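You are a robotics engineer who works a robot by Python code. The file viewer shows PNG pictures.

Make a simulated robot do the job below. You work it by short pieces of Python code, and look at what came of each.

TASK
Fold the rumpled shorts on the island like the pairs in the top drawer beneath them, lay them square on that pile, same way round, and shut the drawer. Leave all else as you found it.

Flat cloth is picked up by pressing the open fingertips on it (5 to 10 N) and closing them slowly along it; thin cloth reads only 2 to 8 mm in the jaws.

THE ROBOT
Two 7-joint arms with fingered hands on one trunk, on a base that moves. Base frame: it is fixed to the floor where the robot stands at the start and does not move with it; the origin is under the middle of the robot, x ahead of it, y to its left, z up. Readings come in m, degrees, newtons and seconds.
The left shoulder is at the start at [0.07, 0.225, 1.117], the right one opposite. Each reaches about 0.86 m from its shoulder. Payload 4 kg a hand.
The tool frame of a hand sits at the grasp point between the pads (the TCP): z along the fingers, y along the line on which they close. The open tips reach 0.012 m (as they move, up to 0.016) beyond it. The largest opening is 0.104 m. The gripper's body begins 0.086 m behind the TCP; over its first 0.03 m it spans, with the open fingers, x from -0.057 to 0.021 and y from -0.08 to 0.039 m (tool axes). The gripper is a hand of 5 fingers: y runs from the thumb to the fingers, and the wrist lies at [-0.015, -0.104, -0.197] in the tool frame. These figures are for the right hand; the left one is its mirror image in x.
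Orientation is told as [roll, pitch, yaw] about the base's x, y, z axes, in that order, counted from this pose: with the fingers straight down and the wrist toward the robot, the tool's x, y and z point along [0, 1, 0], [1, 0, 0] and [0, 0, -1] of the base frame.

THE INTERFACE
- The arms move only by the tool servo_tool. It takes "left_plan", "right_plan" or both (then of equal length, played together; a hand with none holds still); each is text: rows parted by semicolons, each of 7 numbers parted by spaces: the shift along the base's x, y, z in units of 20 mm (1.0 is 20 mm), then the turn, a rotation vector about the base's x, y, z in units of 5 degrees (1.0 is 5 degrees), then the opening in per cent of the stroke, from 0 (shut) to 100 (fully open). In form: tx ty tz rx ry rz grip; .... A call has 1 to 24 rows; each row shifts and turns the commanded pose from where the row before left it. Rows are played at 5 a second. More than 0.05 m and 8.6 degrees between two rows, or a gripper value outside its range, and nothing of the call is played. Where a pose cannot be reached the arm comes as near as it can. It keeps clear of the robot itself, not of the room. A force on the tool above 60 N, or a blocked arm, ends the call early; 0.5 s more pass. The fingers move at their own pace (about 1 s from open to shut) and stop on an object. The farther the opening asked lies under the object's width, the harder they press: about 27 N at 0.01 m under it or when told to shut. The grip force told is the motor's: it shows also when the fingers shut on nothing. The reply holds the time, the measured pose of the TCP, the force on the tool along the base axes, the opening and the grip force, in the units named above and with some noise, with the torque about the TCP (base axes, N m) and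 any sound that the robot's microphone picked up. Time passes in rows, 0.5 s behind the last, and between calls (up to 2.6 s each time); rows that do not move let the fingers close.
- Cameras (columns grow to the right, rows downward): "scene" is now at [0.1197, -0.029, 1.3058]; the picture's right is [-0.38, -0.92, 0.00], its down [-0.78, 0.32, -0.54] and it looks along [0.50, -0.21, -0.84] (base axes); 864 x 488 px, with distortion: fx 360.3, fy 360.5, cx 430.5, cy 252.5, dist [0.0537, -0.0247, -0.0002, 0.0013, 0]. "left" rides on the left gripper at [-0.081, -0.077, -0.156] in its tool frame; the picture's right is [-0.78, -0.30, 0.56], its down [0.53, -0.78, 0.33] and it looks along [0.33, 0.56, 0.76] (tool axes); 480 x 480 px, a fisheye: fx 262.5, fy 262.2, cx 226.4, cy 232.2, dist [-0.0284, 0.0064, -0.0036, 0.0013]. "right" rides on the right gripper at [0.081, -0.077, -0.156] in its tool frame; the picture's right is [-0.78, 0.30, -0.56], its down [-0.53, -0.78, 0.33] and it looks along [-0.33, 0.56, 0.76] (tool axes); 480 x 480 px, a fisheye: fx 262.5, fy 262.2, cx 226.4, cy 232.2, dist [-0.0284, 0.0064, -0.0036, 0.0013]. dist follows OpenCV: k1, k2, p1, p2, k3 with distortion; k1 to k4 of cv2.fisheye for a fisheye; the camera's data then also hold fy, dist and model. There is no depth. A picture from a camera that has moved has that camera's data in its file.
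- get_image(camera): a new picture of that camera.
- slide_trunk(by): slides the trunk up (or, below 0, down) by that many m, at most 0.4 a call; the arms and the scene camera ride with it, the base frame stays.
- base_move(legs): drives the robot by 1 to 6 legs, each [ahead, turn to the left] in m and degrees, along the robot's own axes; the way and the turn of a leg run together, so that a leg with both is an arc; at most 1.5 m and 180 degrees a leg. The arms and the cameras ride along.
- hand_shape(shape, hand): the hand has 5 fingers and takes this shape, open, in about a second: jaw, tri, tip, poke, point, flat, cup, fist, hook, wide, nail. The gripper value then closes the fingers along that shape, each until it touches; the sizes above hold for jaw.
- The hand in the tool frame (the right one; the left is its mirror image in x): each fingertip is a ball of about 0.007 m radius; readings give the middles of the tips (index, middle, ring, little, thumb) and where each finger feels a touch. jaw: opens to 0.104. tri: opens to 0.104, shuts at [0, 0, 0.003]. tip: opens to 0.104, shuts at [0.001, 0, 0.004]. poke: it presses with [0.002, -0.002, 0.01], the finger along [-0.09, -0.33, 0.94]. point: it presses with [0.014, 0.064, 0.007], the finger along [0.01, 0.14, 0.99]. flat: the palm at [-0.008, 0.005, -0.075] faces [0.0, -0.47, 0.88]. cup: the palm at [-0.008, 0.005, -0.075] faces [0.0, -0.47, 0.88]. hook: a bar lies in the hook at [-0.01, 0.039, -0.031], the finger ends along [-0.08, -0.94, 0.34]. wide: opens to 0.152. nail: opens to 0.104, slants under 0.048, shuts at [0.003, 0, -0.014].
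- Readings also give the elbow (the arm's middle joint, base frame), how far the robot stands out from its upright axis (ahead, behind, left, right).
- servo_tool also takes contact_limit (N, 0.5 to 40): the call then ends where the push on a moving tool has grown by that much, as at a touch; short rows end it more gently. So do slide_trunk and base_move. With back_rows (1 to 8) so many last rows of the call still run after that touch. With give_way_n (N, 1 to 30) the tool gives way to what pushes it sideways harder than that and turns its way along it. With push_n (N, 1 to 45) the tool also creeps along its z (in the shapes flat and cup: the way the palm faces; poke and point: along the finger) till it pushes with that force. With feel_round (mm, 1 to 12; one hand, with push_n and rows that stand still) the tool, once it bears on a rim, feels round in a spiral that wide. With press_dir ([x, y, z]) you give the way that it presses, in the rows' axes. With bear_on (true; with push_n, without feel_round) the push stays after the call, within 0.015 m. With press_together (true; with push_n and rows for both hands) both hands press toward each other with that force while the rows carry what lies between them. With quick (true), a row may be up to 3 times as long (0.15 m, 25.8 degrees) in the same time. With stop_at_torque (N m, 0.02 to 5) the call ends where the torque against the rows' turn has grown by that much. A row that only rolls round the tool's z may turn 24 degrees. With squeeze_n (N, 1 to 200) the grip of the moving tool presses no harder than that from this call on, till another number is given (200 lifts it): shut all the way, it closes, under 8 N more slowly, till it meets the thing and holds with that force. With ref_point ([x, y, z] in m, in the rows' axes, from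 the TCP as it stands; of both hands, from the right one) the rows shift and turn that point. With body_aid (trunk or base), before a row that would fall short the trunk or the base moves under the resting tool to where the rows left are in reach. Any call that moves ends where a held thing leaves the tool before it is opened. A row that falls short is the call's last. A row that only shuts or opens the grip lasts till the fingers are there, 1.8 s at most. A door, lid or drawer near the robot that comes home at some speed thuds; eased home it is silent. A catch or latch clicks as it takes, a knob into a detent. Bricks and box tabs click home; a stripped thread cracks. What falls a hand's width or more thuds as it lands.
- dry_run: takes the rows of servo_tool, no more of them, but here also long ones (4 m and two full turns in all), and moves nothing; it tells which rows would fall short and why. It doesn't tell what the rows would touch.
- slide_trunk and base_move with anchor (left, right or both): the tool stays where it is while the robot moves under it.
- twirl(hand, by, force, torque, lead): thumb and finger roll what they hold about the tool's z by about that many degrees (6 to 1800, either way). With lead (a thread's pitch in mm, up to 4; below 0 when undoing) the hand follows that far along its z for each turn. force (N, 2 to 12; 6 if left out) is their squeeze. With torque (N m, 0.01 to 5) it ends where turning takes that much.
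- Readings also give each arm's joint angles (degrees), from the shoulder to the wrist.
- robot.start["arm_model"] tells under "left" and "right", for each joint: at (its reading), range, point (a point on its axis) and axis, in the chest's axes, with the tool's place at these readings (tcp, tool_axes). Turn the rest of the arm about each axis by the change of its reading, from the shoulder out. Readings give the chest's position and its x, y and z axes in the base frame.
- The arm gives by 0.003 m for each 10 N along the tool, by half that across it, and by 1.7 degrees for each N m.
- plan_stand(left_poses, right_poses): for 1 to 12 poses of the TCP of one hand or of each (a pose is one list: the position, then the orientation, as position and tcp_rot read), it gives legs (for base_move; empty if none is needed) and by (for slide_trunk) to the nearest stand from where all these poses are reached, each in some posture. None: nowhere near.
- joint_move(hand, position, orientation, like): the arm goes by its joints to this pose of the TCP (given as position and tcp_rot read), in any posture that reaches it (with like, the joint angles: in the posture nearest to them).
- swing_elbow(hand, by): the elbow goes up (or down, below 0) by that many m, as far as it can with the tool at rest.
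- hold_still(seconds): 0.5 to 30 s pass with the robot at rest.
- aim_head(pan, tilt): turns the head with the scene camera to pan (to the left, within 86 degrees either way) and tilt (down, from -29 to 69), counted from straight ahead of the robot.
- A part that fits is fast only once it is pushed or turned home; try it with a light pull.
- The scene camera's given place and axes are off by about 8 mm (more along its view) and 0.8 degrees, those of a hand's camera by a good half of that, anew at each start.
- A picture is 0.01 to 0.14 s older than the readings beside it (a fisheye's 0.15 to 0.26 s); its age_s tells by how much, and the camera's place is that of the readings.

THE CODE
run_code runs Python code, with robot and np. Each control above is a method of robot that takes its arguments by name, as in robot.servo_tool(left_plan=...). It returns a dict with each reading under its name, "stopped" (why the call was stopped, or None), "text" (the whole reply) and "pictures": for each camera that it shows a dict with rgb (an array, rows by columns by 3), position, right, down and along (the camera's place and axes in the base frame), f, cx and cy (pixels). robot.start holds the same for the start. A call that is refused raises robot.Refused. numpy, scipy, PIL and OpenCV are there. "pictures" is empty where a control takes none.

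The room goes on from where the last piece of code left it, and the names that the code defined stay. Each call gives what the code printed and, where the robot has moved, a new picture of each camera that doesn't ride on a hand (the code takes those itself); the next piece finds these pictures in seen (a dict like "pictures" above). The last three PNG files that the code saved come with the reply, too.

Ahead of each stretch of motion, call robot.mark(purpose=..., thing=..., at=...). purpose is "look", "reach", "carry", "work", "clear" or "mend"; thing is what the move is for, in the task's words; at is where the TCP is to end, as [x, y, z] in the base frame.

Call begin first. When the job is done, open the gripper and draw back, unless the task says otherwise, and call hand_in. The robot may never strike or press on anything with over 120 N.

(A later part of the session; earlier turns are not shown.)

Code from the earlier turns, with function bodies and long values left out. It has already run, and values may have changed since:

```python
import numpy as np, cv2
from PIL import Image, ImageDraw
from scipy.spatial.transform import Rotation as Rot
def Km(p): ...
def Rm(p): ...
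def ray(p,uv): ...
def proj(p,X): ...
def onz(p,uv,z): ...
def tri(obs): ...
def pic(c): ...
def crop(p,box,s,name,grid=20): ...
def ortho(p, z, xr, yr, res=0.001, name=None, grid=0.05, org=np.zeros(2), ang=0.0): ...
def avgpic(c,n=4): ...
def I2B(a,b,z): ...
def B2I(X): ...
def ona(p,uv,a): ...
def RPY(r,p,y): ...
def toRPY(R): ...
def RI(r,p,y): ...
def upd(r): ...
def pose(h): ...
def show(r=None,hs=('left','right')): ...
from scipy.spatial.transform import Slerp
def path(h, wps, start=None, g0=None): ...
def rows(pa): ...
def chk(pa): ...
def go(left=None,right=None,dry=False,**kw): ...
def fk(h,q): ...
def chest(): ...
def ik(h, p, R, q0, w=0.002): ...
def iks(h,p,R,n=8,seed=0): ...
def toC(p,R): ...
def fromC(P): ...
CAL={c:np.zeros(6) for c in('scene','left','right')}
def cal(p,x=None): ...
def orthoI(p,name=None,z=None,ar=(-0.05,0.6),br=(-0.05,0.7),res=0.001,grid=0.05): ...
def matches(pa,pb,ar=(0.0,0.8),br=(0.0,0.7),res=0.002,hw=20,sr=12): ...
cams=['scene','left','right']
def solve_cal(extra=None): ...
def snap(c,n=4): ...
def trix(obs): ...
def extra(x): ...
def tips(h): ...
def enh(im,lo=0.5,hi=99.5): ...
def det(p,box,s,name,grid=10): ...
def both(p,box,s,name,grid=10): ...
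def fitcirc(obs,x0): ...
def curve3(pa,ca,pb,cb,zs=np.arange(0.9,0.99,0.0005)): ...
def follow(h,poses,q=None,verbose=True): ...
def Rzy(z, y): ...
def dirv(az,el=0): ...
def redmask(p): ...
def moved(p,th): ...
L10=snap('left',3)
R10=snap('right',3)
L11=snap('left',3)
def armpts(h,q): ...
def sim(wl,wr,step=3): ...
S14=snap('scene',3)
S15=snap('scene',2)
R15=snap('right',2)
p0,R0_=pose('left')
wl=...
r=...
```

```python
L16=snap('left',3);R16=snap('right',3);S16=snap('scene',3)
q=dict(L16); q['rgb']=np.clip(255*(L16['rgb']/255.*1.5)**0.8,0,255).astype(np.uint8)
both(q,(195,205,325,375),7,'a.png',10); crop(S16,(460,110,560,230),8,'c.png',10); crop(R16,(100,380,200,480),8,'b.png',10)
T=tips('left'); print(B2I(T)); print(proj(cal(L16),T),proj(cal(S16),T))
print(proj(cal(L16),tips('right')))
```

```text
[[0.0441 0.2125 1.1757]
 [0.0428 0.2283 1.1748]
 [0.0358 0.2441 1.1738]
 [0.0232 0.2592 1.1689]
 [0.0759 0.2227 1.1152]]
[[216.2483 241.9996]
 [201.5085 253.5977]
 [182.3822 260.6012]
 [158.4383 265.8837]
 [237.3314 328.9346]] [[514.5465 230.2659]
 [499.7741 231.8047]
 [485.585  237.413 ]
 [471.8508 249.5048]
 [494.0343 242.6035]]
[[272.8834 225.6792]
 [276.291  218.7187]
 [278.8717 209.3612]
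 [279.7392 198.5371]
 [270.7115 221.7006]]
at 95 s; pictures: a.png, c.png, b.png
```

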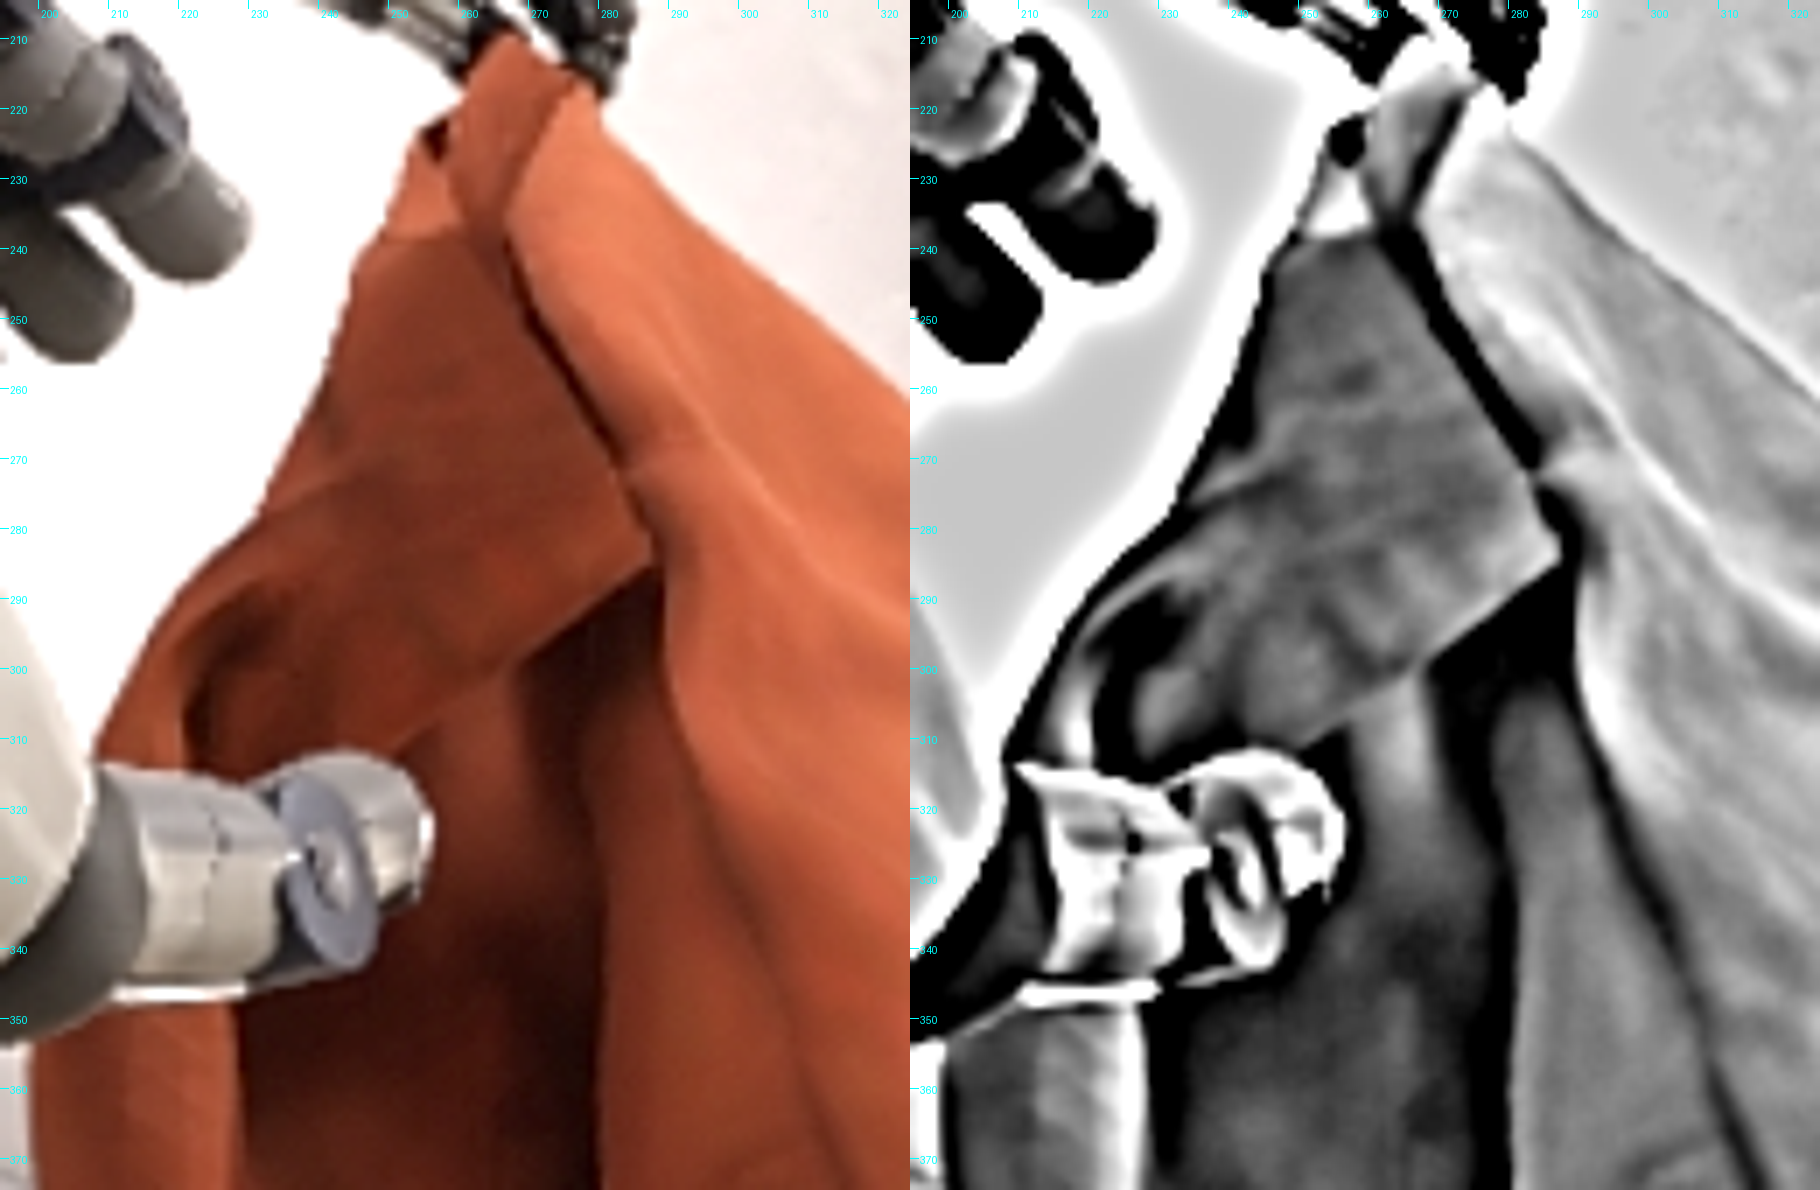

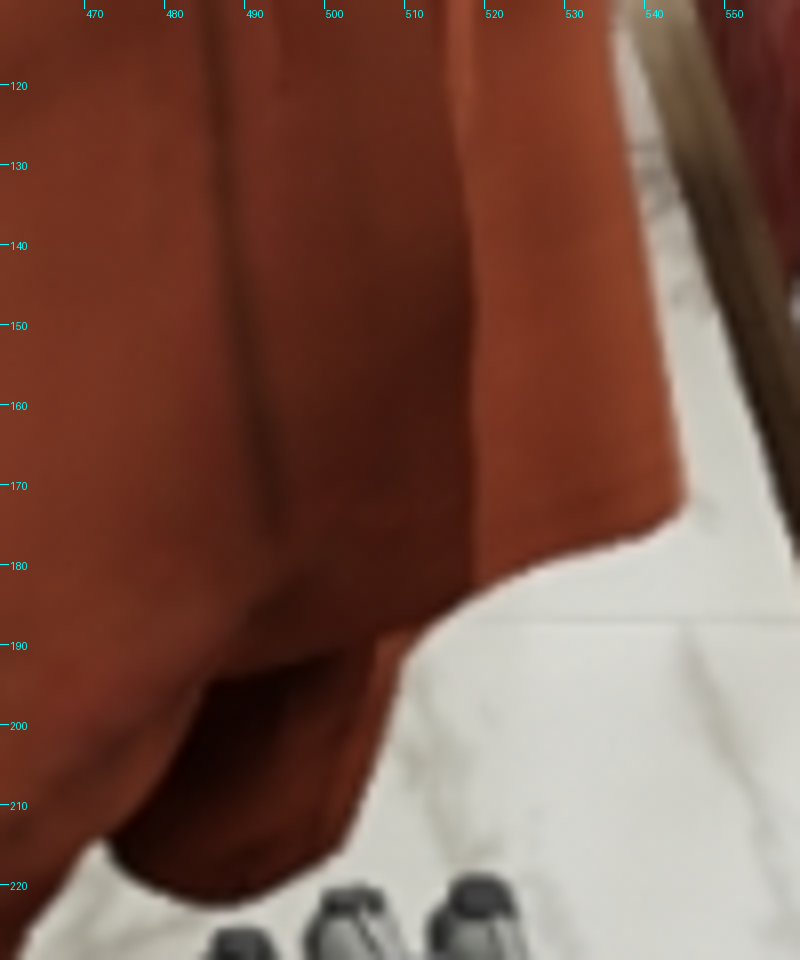

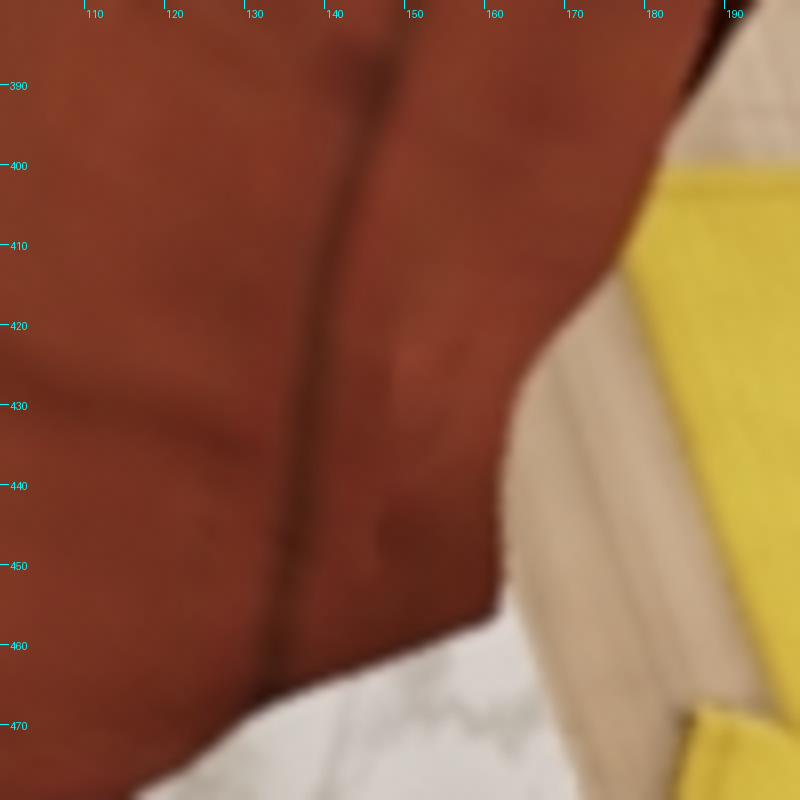

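```python
TL=tips('left')
FP=[(L16,TL[0],(222.5,237)),(L16,TL[1],(205.5,249)),(L16,TL[2],(186,256)),(L16,TL[4],(246,322)),
    (S16,TL[0],(519.5,224)),(S16,TL[1],(503.5,225.5)),(S16,TL[2],(489,231)),(S16,TL[3],(476.5,245)),
    (R10,I2B(0.1837,0.4002,1.2172),(224,254)),(R10,I2B(0.1641,0.3447,1.2109),(210,322)),(R10,I2B(0.1829,0.4002,1.2007),(245,263)),
    (L10,I2B(0.1641,0.3447,1.2109),(283,416)),(L11,I2B(0.1098,0.4319,1.2124),(399,386))]
def extra2(x):
    c=lambda p: cal(p,x[6*cams.index(p['cam']):6*cams.index(p['cam'])+6])
    o=[extra(x),[(x[18]-0.900)/0.0003]]
    for p,X,uv in FP: o.append((proj(c(p),X)[0]-uv)/0.7)
    return np.concatenate(o)
CAL_OLD={k:v.copy() for k,v in CAL.items()}
solve_cal(extra2)
for p,X,uv in FP: print(p['cam'],(proj(cal(p),X)[0]-uv).round(1),(proj(p,X)[0]-uv).round(1))
for k,o in {'corner':[(S16,(519,183)),(L16,(287,284))],'corner+R':[(S16,(519,183)),(L16,(287,284)),(R16,(161.5,456))],'notch':[(S16,(485,195)),(L16,(228,322))]}.items():
    X,e=tri([(cal(p),uv) for p,uv in o]); print(k,B2I(X),e)
zs=np.arange(1.08,1.3,0.0005)
print('bottom edge');curve3(L16,[(287,284),(278,292),(268,299),(258,306),(250,311)],S16,[(520,182),(512,187),(500,191),(485,195),(478,205),(470,215)],zs)
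print('band edge');curve3(L16,[(262,240),(270,252),(278,266),(287,284)],S16,[(512,50),(515,110),(518,150),(519,183)],zs)
```

```text
rms mm 1.5734829317882133 z 0.9001348160284546 +- 0.0002976461568423516
scene [-0.0055 -0.0075 -0.0039] [-0.5876  0.222   0.2553]
left [0.0002 0.0015 0.0087] [-0.7607  0.3087 -0.216 ]
right [-0.0018 -0.0065 -0.0091] [ 0.4368 -0.0168  0.1694]
left [-0.8 -0.8] [1.1 4.2]
left [ 1.1 -0.9] [3.6 3.6]
left [ 1.  -0.6] [4.3 3.6]
left [-1.7  1.6] [-0.6  2.6]
scene [-1.   2.9] [-3.7 -0.3]
scene [0.4 2.9] [-2.5 -0.3]
scene [0.8 2.9] [-2.3 -0.3]
scene [-0.3  0.9] [-3.6 -2.3]
right [ 4.8 -1.1] [  2.5 -10.5]
right [2.2 0.3] [-1.6 -6.2]
right [-1.6  0.3] [-3.2 -8.3]
left [-2.5  2. ] [-2.1  0.5]
left [-2.9  2.2] [-6.5  0.8]
corner [0.1161 0.204  1.1724] [array([-2.8,  0.9]), array([ 2.6, -2.9])]
corner+R [0.1151 0.1974 1.1777] [array([ 3.8, -1.9]), array([  6.8, -11.8]), array([-12.4,   1.4])]
notch [0.102  0.2519 1.1583] [array([-8.7,  5.8]), array([11.2, -8.7])]
bottom edge
(287, 284) [0.1151 0.2067 1.17  ] 0.1
(278, 292) [0.1136 0.2162 1.1665] 0.2
(268, 299) [0.1116 0.2263 1.164 ] 0.3
(258, 306) [0.1101 0.2368 1.162 ] 0.3
(250, 311) [0.1068 0.2435 1.1585] 0.2
band edge
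(262, 240) [0.1053 0.2178 1.2415] 0.0
(270, 252) [0.105  0.2109 1.212 ] 0.1
(278, 266) [0.1043 0.2053 1.1845] 0.4
(287, 284) [0.1159 0.2071 1.171 ] 5.8
at 95 s; pictures: none, as the robot has not moved
```

```python
wl=[(4,I2B(0.095,0.229,1.175),RI(0,-128,10),66),(3,I2B(0.112,0.232,1.196),RI(0,-135,10),58)]
r=go(left=wl,dry=True)
if 'fall short' not in r['text']:
    r=go(left=wl)
    L17=snap('left',1);S17=snap('scene',1)
    q=dict(L17); q['rgb']=np.clip(255*(L17['rgb']/255.*1.5)**0.8,0,255).astype(np.uint8)
    crop(q,(130,170,350,390),5,'a.png',10); crop(S17,(440,90,570,240),7,'c.png',10)
```

```text
{'left': (7, np.float64(0.014), np.float64(2.3))}
every row is in reach
left fingertips at the last pose, as now bent (base frame): [[0.457, -0.209, 1.223], [0.458, -0.192, 1.223], [0.456, -0.176, 1.221], [0.448, -0.159, 1.213], [0.504, -0.207, 1.174]]
stopped: None
left I [0.1112 0.2332 1.198 ] rpyI [179.7 -45.  190. ] F [-0.3, 0.2, 0.1] gap 0.0588 gf 0.0 elbI [-0.074  0.527  1.012] q [38.6, 2.6, -76.1, 78.8, -134.2, -90.5, 100.0]
right I [0.1905 0.24   1.4283] rpyI [  0.2 -38.2 -18.4] F [0.3, -1.1, -2.2] gap 0.0003 gf 27.2 elbI [-0.011 -0.01   1.439] q [121.3, 19.2, -77.1, 103.8, 46.0, -113.0, 81.8]
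base I [-0.3493  0.3031] -14.7 chest z 1.2678 t 97.0
at 98 s; pictures: scene, a.png, c.png
```

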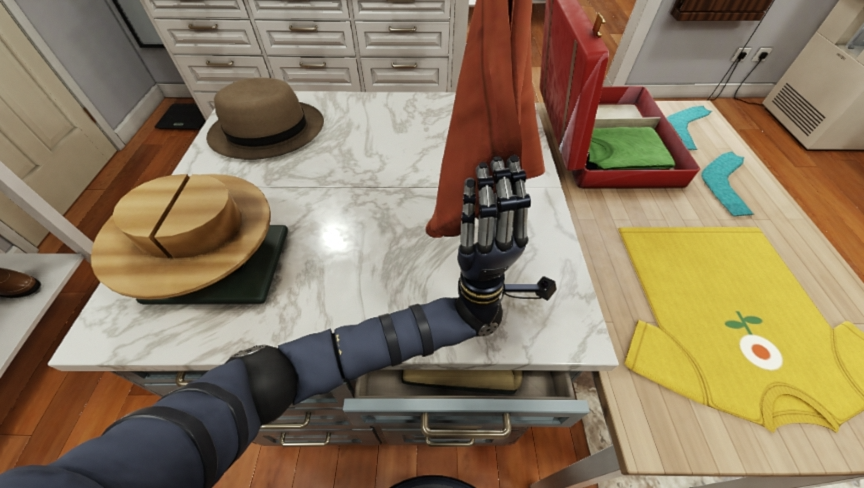

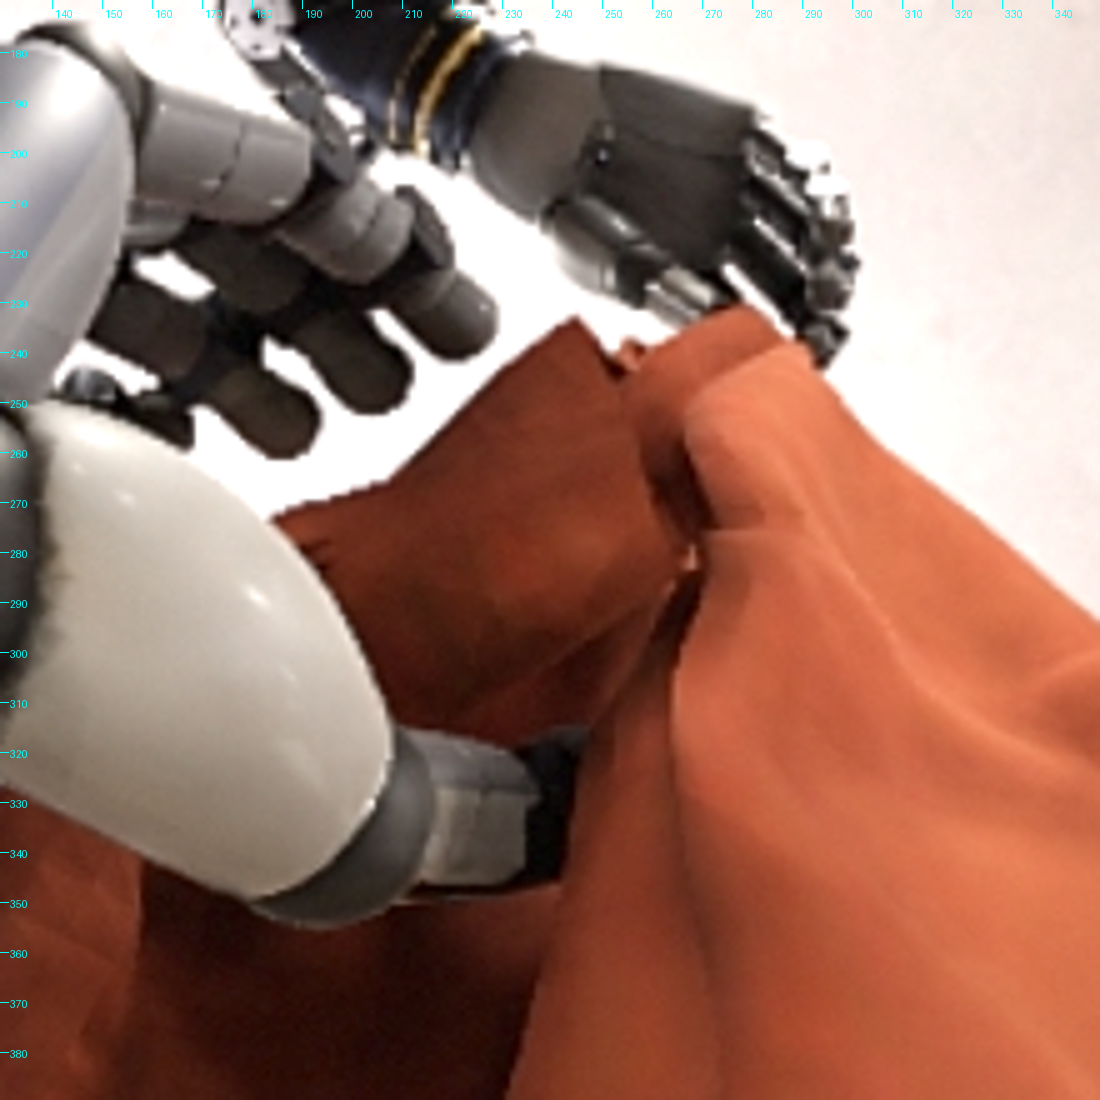

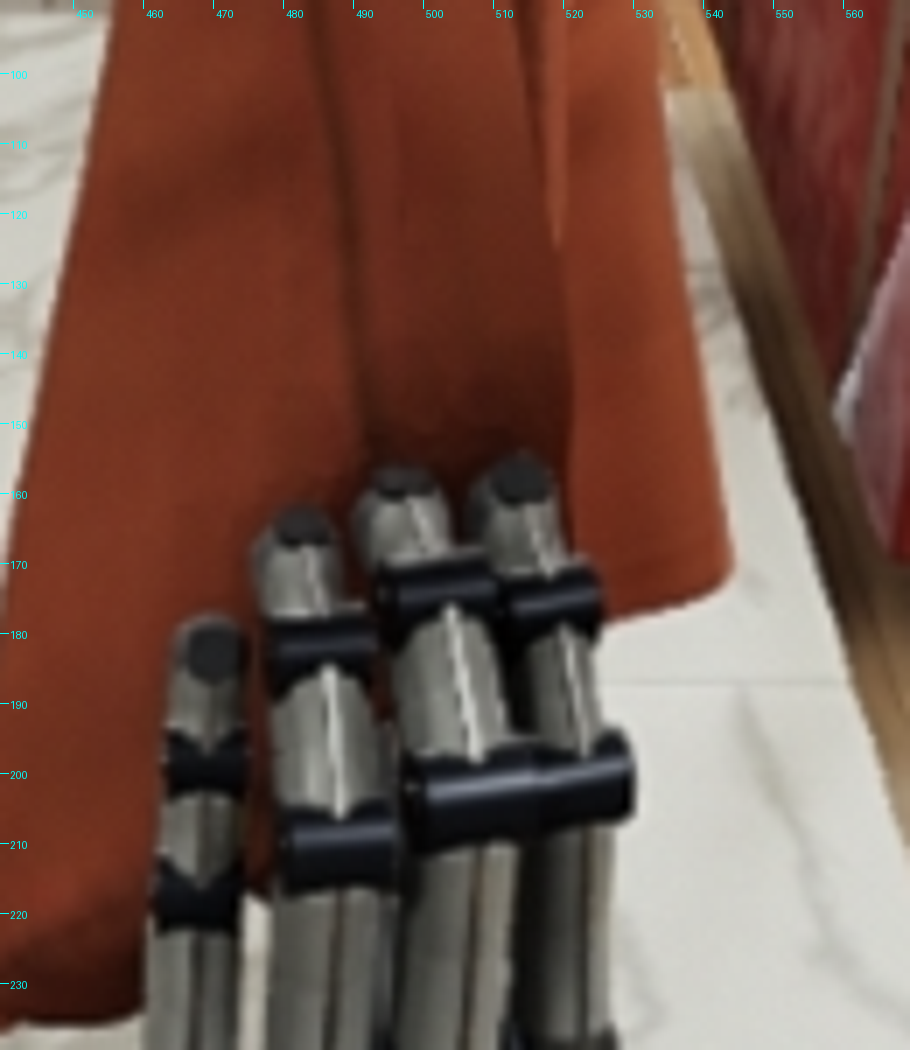

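```python
r=go(left=[(6,I2B(0.113,0.235,1.199),RI(0,-135,10),0),(3,None,None,0)])
print(r['left_fingertips'])
L17=snap('left',1)
q=dict(L17); q['rgb']=np.clip(255*(L17['rgb']/255.*1.5)**0.8,0,255).astype(np.uint8)
crop(q,(130,170,350,390),5,'a.png',10)
```

```text
stopped: None
left I [0.1116 0.2326 1.1968] rpyI [-179.7  -45.1  190.1] F [-0.1, -0.1, 0.7] gap 0.0084 gf 26.4 elbI [-0.072  0.523  1.012] q [38.6, 2.3, -75.8, 78.4, -134.1, -91.0, 99.9]
right I [0.1904 0.2399 1.4283] rpyI [  0.2 -38.2 -18.4] F [0.6, -0.5, -1.1] gap 0.0003 gf 27.4 elbI [-0.011 -0.01   1.439] q [121.3, 19.2, -77.1, 103.8, 46.0, -113.0, 81.8]
base I [-0.3493  0.3031] -14.7 chest z 1.2678 t 99.8
[[-0.0043, 0.013, 0.004], [0.0106, 0.0093, 0.0019], [0.0272, 0.0081, 0.001], [0.0427, 0.0097, -0.0116], [-0.0015, 0.0001, -0.0011]]
at 100 s; pictures: scene, a.png
```

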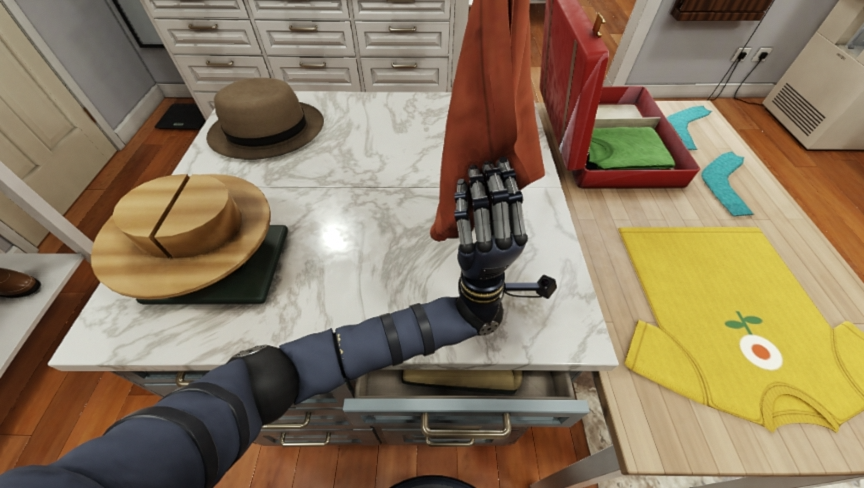

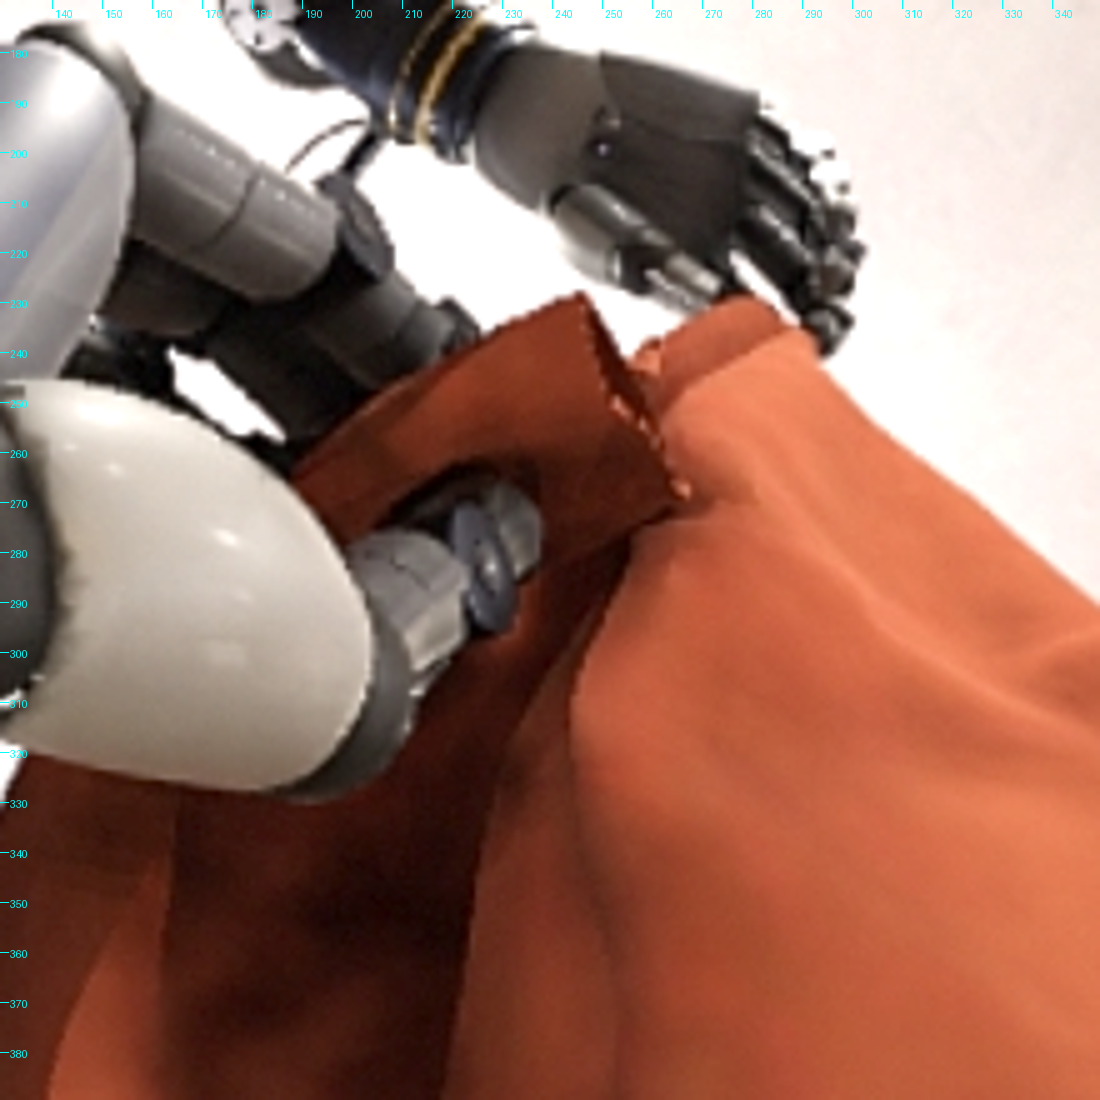

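```python
pl,Rl=pose('left');pr,Rr=pose('right'); pl=B2I(pl);pr=B2I(pr)
m0=(pl+pr)/2; d0=(pl-pr); L0_=np.linalg.norm(d0); d0/=L0_; m1=np.array([0.30,0.24,1.36]); d1=np.array([0,1.,0])
RL1=RI(0,-55,-55); RR1=RI(0,-48,0)
sl=Slerp([0,1],Rot.from_matrix([Rl,RL1])); sr=Slerp([0,1],Rot.from_matrix([Rr,RR1]))
wl=[];wr=[];N=20
for i in range(1,N+1):
    s=i/N; s=0.5*s+0.5*(3*s*s-2*s**3)
    om=np.arccos(d0@d1); d=(np.sin((1-s)*om)*d0+np.sin(s*om)*d1)/np.sin(om); L=L0_*(1-s)+0.238*s-0.02*np.sin(np.pi*s)
    m=m0*(1-s)+m1*s
    wl.append((1,I2B(*(m+d*L/2)),sl(s).as_matrix(),0)); wr.append((1,I2B(*(m-d*L/2)),sr(s).as_matrix(),0))
print(L0_); r=go(left=wl,right=wr,dry=True); sim(wl,wr,4)
```

```text
0.24465447063154175
{'left': (20, np.float64(0.0177), np.float64(6.2)), 'right': (20, np.float64(0.0115), np.float64(1.3))}
every row is in reach
left fingertips at the last pose, as now bent (base frame): [[0.695, -0.143, 1.369], [0.708, -0.133, 1.366], [0.722, -0.125, 1.365], [0.733, -0.111, 1.374], [0.694, -0.13, 1.362]]
right fingertips at the last pose, as now bent (base frame): [[0.64, -0.358, 1.36], [0.635, -0.373, 1.36], [0.626, -0.389, 1.361], [0.614, -0.403, 1.37], [0.631, -0.362, 1.354]]
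0  l err 0.000 m 21 r err 0.000 m 18 arms 0.221 hat 0.138 tcp dist 0.245
4  l err 0.000 m 36 r err 0.000 m 20 arms 0.21 hat 0.108 tcp dist 0.234
8  l err 0.000 m 31 r err 0.000 m 24 arms 0.178 hat 0.098 tcp dist 0.224
12  l err 0.000 m 24 r err 0.000 m 31 arms 0.146 hat 0.103 tcp dist 0.222
16  l err 0.000 m 36 r err 0.000 m 32 arms 0.161 hat 0.127 tcp dist 0.23
20  l err 0.000 m 54 r err 0.000 m 32 arms 0.188 hat 0.147 tcp dist 0.238
at 100 s; pictures: scene
```

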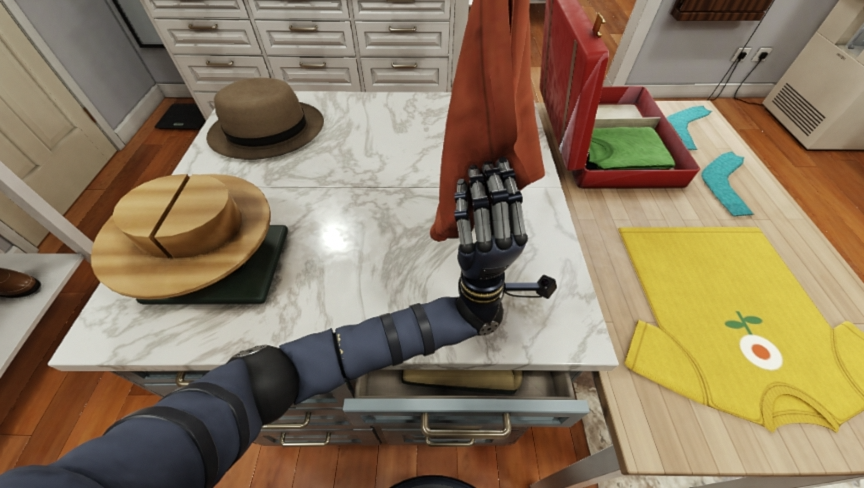

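```python
robot.mark(purpose='work',thing='shorts (spread by both waist corners)',at=[float(v) for v in I2B(0.30,0.359,1.36)])
r=go(left=wl,right=wr)
```

```text
stopped: None
left I [0.3019 0.3606 1.3615] rpyI [ -1.1 -55.  -54.5] F [-1.4, -2.6, -0.7] gap 0.0041 gf 26.8 elbI [-0.05   0.748  1.35 ] q [110.7, 44.9, -99.2, 88.6, -2.6, 12.8, 108.5]
right I [0.3021 0.1206 1.3607] rpyI [  0.  -47.9   0.1] F [0.6, 2.5, -0.2] gap 0.0003 gf 26.6 elbI [-0.058 -0.158  1.334] q [105.5, 49.1, -81.9, 111.0, 29.1, -67.3, 71.9]
base I [-0.3493  0.3031] -14.7 chest z 1.2676 t 104.8
at 105 s; pictures: scene
```

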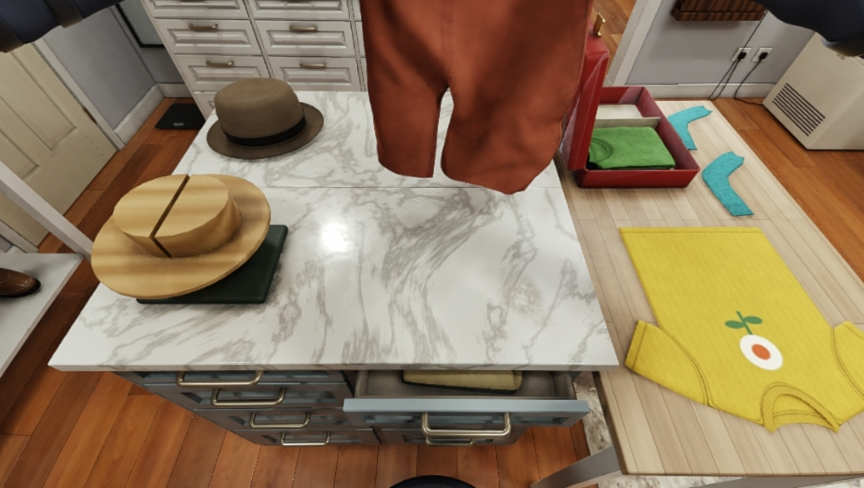

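```python
L18=snap('left',1);R18=snap('right',1);S18=snap('scene',1)
Image.fromarray(np.hstack([L18['rgb'],R18['rgb']])).resize((1920,960),Image.BICUBIC).save('a.png'); both(S18,(330,0,630,260),3,'b.png',20)
```

```text
at 108 s; pictures: a.png, b.png
```

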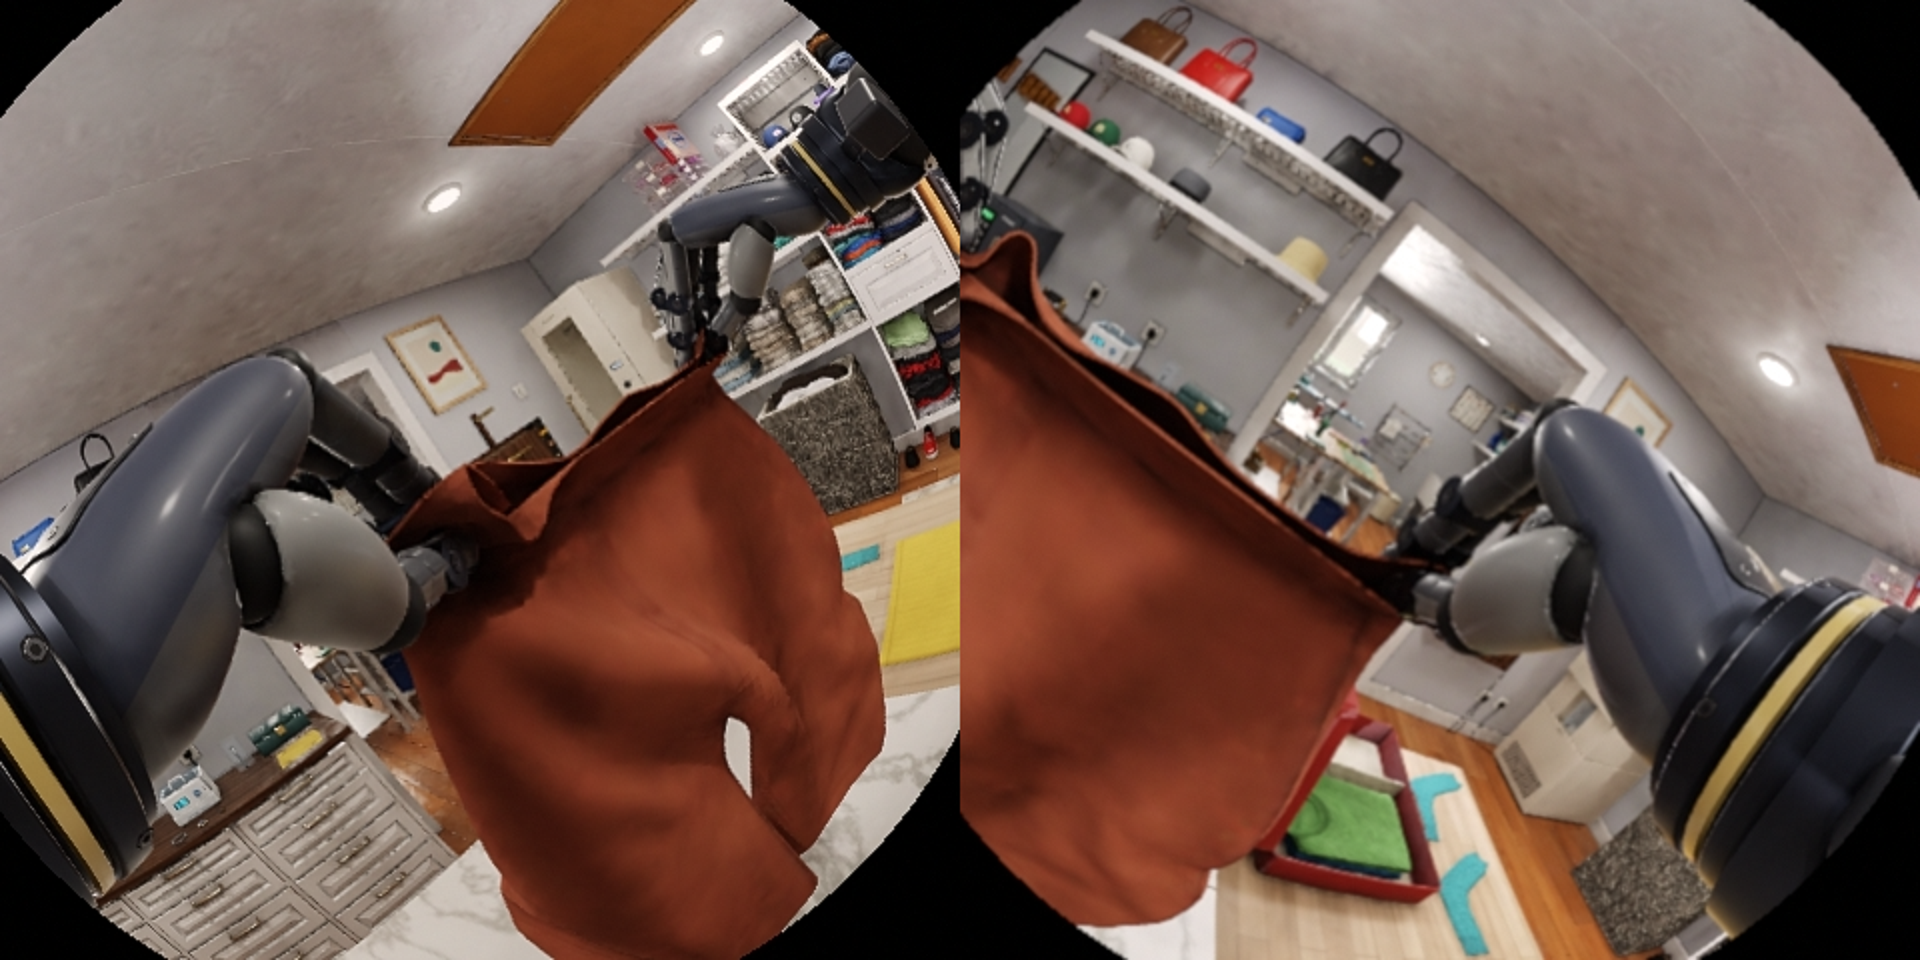

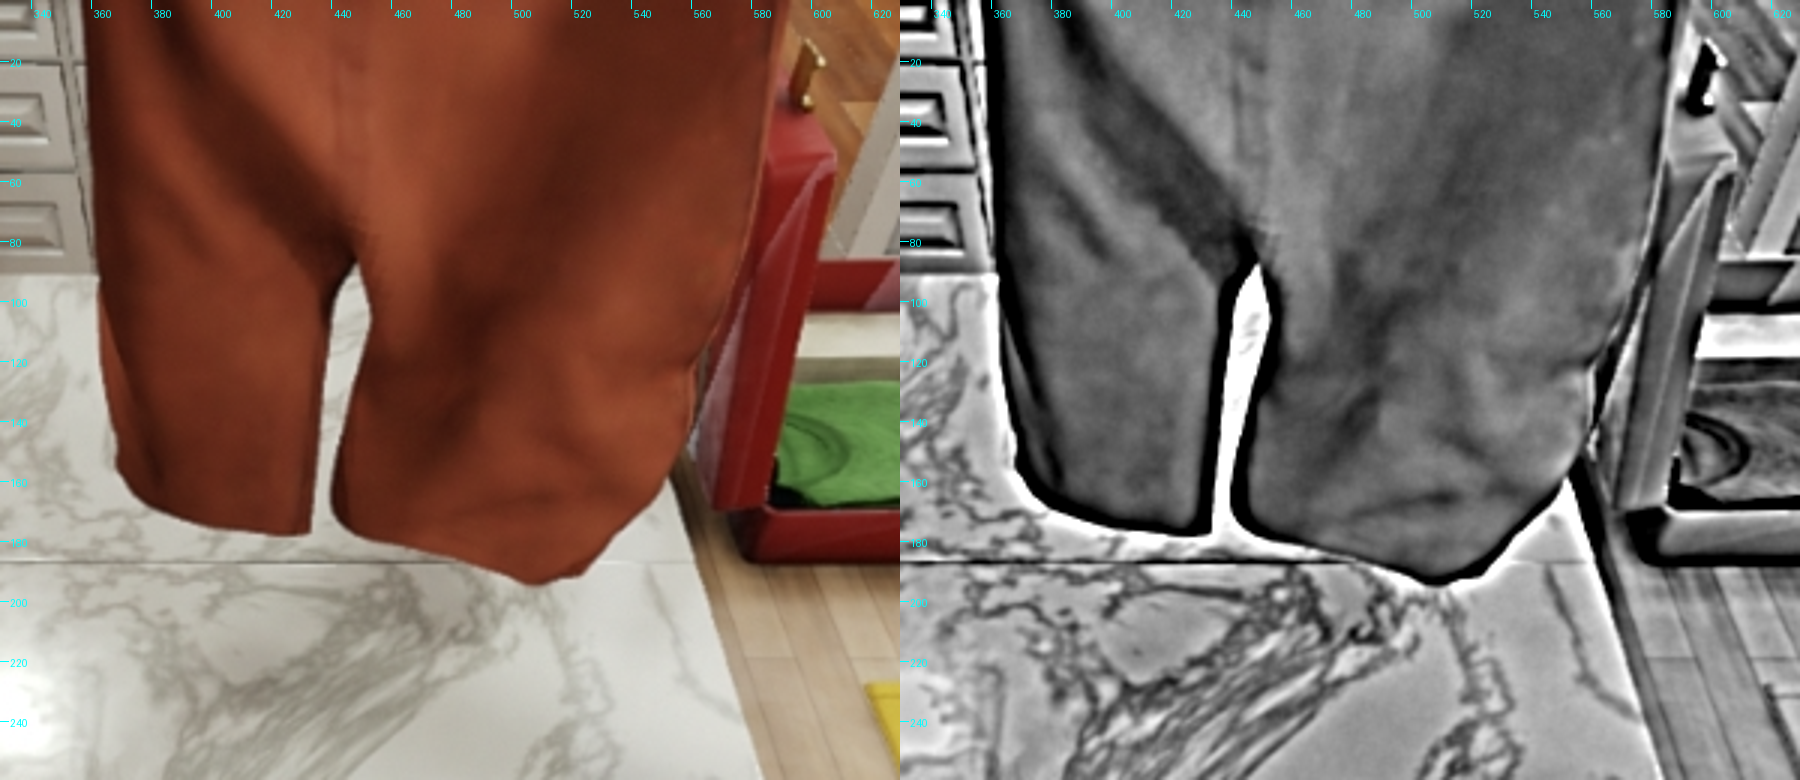

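```python
bl,br=0.352,0.114
pts=[(6,0.46,1.335,-58,-55),(3,0.495,1.265,-58,-55),(4,0.39,1.135,-52,-50),(4,0.255,1.02,-45,-45),(4,0.125,0.955,-40,-40),(3,0.06,0.932,-38,-38)]
wl=[(n,I2B(a,bl,z),RI(0,p1,-55),0) for n,a,z,p1,p2 in pts]
wr=[(n,I2B(a,br,z),RI(0,p2,0),0) for n,a,z,p1,p2 in pts]
r=go(left=wl,right=wr,dry=True); sim(wl,wr,3)
```

```text
{'left': (24, np.float64(0.0485), np.float64(1.8)), 'right': (24, np.float64(0.0485), np.float64(1.3))}
left hand would fall short: row 7, 8, 9 (row 7: the arm is stretched; short by 0.005 m and 0.0 degrees; another posture of the arm reaches the last pose; with body_aid the robot looks for a place from which the rows are in reach)
left fingertips at the last pose, as now bent (base frame): [[0.463, -0.089, 0.937], [0.472, -0.08, 0.934], [0.486, -0.071, 0.934], [0.498, -0.059, 0.945], [0.457, -0.076, 0.932]]
right fingertips at the last pose, as now bent (base frame): [[0.405, -0.301, 0.931], [0.399, -0.317, 0.931], [0.39, -0.333, 0.932], [0.38, -0.347, 0.943], [0.395, -0.306, 0.925]]
0  l err 0.000 m 47 r err 0.000 m 33 arms 0.19 hat 0.235 tcp dist 0.24
3  l err 0.000 m 54 r err 0.000 m 52 arms 0.191 hat 0.194 tcp dist 0.239
6  l err 0.000 m 25 r err 0.000 m 51 arms 0.192 hat 0.178 tcp dist 0.238
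9  l err 0.014 m 5 r err 0.000 m 48 arms 0.182 hat 0.159 tcp dist 0.238
12  l err 0.000 m 48 r err 0.000 m 54 arms 0.19 hat 0.066 tcp dist 0.238
15  l err 0.000 m 62 r err 0.000 m 37 arms 0.187 hat 0.023 tcp dist 0.238
18  l err 0.000 m 43 r err 0.000 m 23 arms 0.184 hat 0.043 tcp dist 0.238
21  l err 0.000 m 29 r err 0.000 m 13 arms 0.182 hat 0.078 tcp dist 0.238
24  l err 0.000 m 21 r err 0.000 m 9 arms 0.18 hat 0.124 tcp dist 0.238
at 110 s; pictures: scene
```

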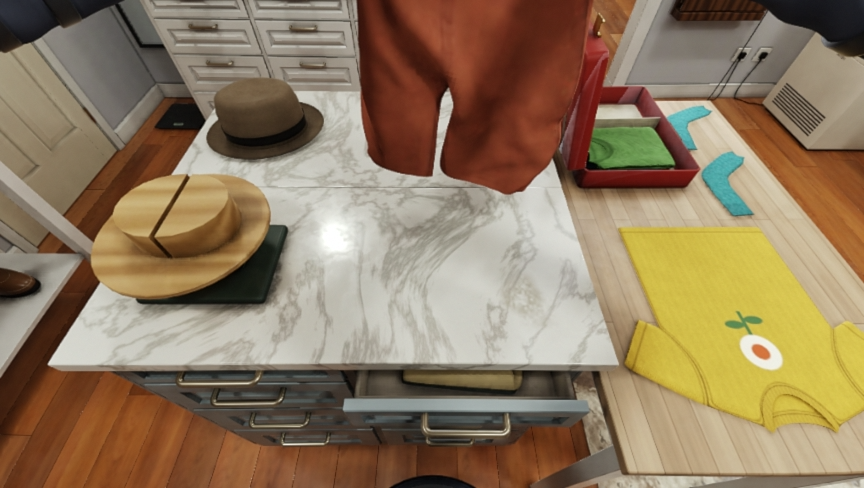

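```python
bl,br=0.342,0.104
pts=[(6,0.45,1.335,(-58,-48),-55),(3,0.485,1.265,(-55,-46),-55),(4,0.385,1.135,(-32,-54),-50),(4,0.255,1.02,(-18,-62),-44),(4,0.125,0.955,(-20,-68),-38),(3,0.06,0.93,(-26,-70),-34)]
wl=[(n,I2B(a,bl,z),RI(0,*p1),0) for n,a,z,p1,p2 in pts]
wr=[(n,I2B(a,br,z),RI(0,p2,0),0) for n,a,z,p1,p2 in pts]
r=go(left=wl,right=wr,dry=True); sim(wl,wr,3)
```

```text
{'left': (24, np.float64(0.0474), np.float64(6.1)), 'right': (24, np.float64(0.0474), np.float64(1.5))}
every row is in reach
left fingertips at the last pose, as now bent (base frame): [[0.456, -0.1, 0.932], [0.468, -0.093, 0.93], [0.483, -0.088, 0.931], [0.499, -0.082, 0.943], [0.454, -0.086, 0.93]]
right fingertips at the last pose, as now bent (base frame): [[0.402, -0.311, 0.928], [0.397, -0.326, 0.928], [0.387, -0.342, 0.93], [0.378, -0.357, 0.941], [0.392, -0.316, 0.923]]
0  l err 0.000 m 47 r err 0.000 m 33 arms 0.19 hat 0.235 tcp dist 0.24
3  l err 0.000 m 54 r err 0.000 m 51 arms 0.19 hat 0.207 tcp dist 0.239
6  l err 0.000 m 45 r err 0.000 m 53 arms 0.182 hat 0.179 tcp dist 0.238
9  l err 0.000 m 32 r err 0.000 m 50 arms 0.175 hat 0.147 tcp dist 0.238
12  l err 0.000 m 48 r err 0.000 m 54 arms 0.183 hat 0.133 tcp dist 0.238
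15  l err 0.000 m 35 r err 0.000 m 36 arms 0.183 hat 0.113 tcp dist 0.238
18  l err 0.000 m 19 r err 0.000 m 23 arms 0.179 hat 0.098 tcp dist 0.238
21  l err 0.000 m 33 r err 0.000 m 12 arms 0.176 hat 0.087 tcp dist 0.238
24  l err 0.000 m 25 r err 0.000 m 7 arms 0.175 hat 0.095 tcp dist 0.238
at 110 s; pictures: scene
```

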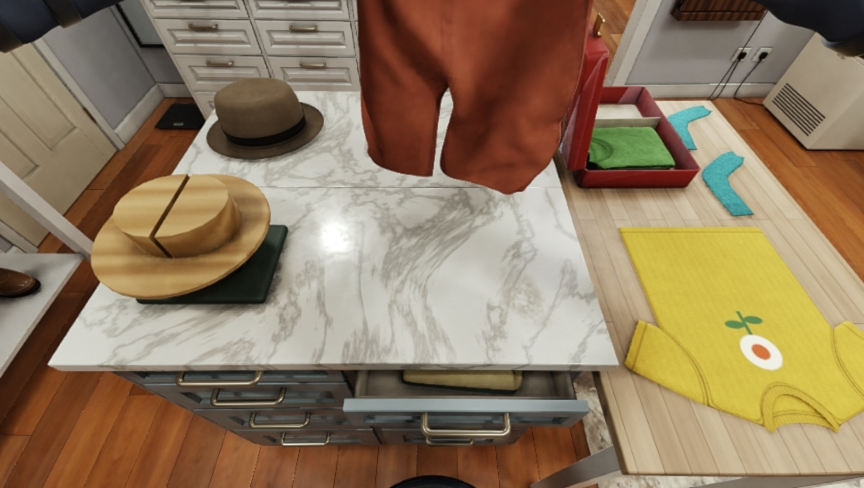

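```python
robot.mark(purpose='work',thing='shorts (lay flat on the island)',at=[float(v) for v in I2B(0.06,bl,0.93)])
r=go(left=wl,right=wr)
L19=snap('left',2);R19=snap('right',2);S19=snap('scene',3)
Image.fromarray(np.hstack([L19['rgb'],R19['rgb']])).resize((1920,960),Image.BICUBIC).save('a.png'); orthoI(cal(S19),'b.png',0.908,(-0.05,0.55),(-0.05,0.6),0.0006)
```

```text
stopped: None
left I [0.058  0.3414 0.9291] rpyI [  1.1 -26.  -70.4] F [-1.0, -1.4, -0.2] gap 0.004 gf 27.0 elbI [-0.068  0.774  1.213] q [78.5, 51.2, -118.6, 119.8, -31.1, -6.8, 96.1]
right I [0.0582 0.1034 0.9325] rpyI [  0.1 -34.1   0. ] F [0.2, 2.0, 0.6] gap 0.0003 gf 26.6 elbI [-0.171 -0.203  1.133] q [41.6, 62.2, -100.9, 137.5, -39.5, -81.6, 103.6]
base I [-0.3493  0.3031] -14.7 chest z 1.2665 t 115.6
at 116 s; pictures: scene, a.png, b.png
```

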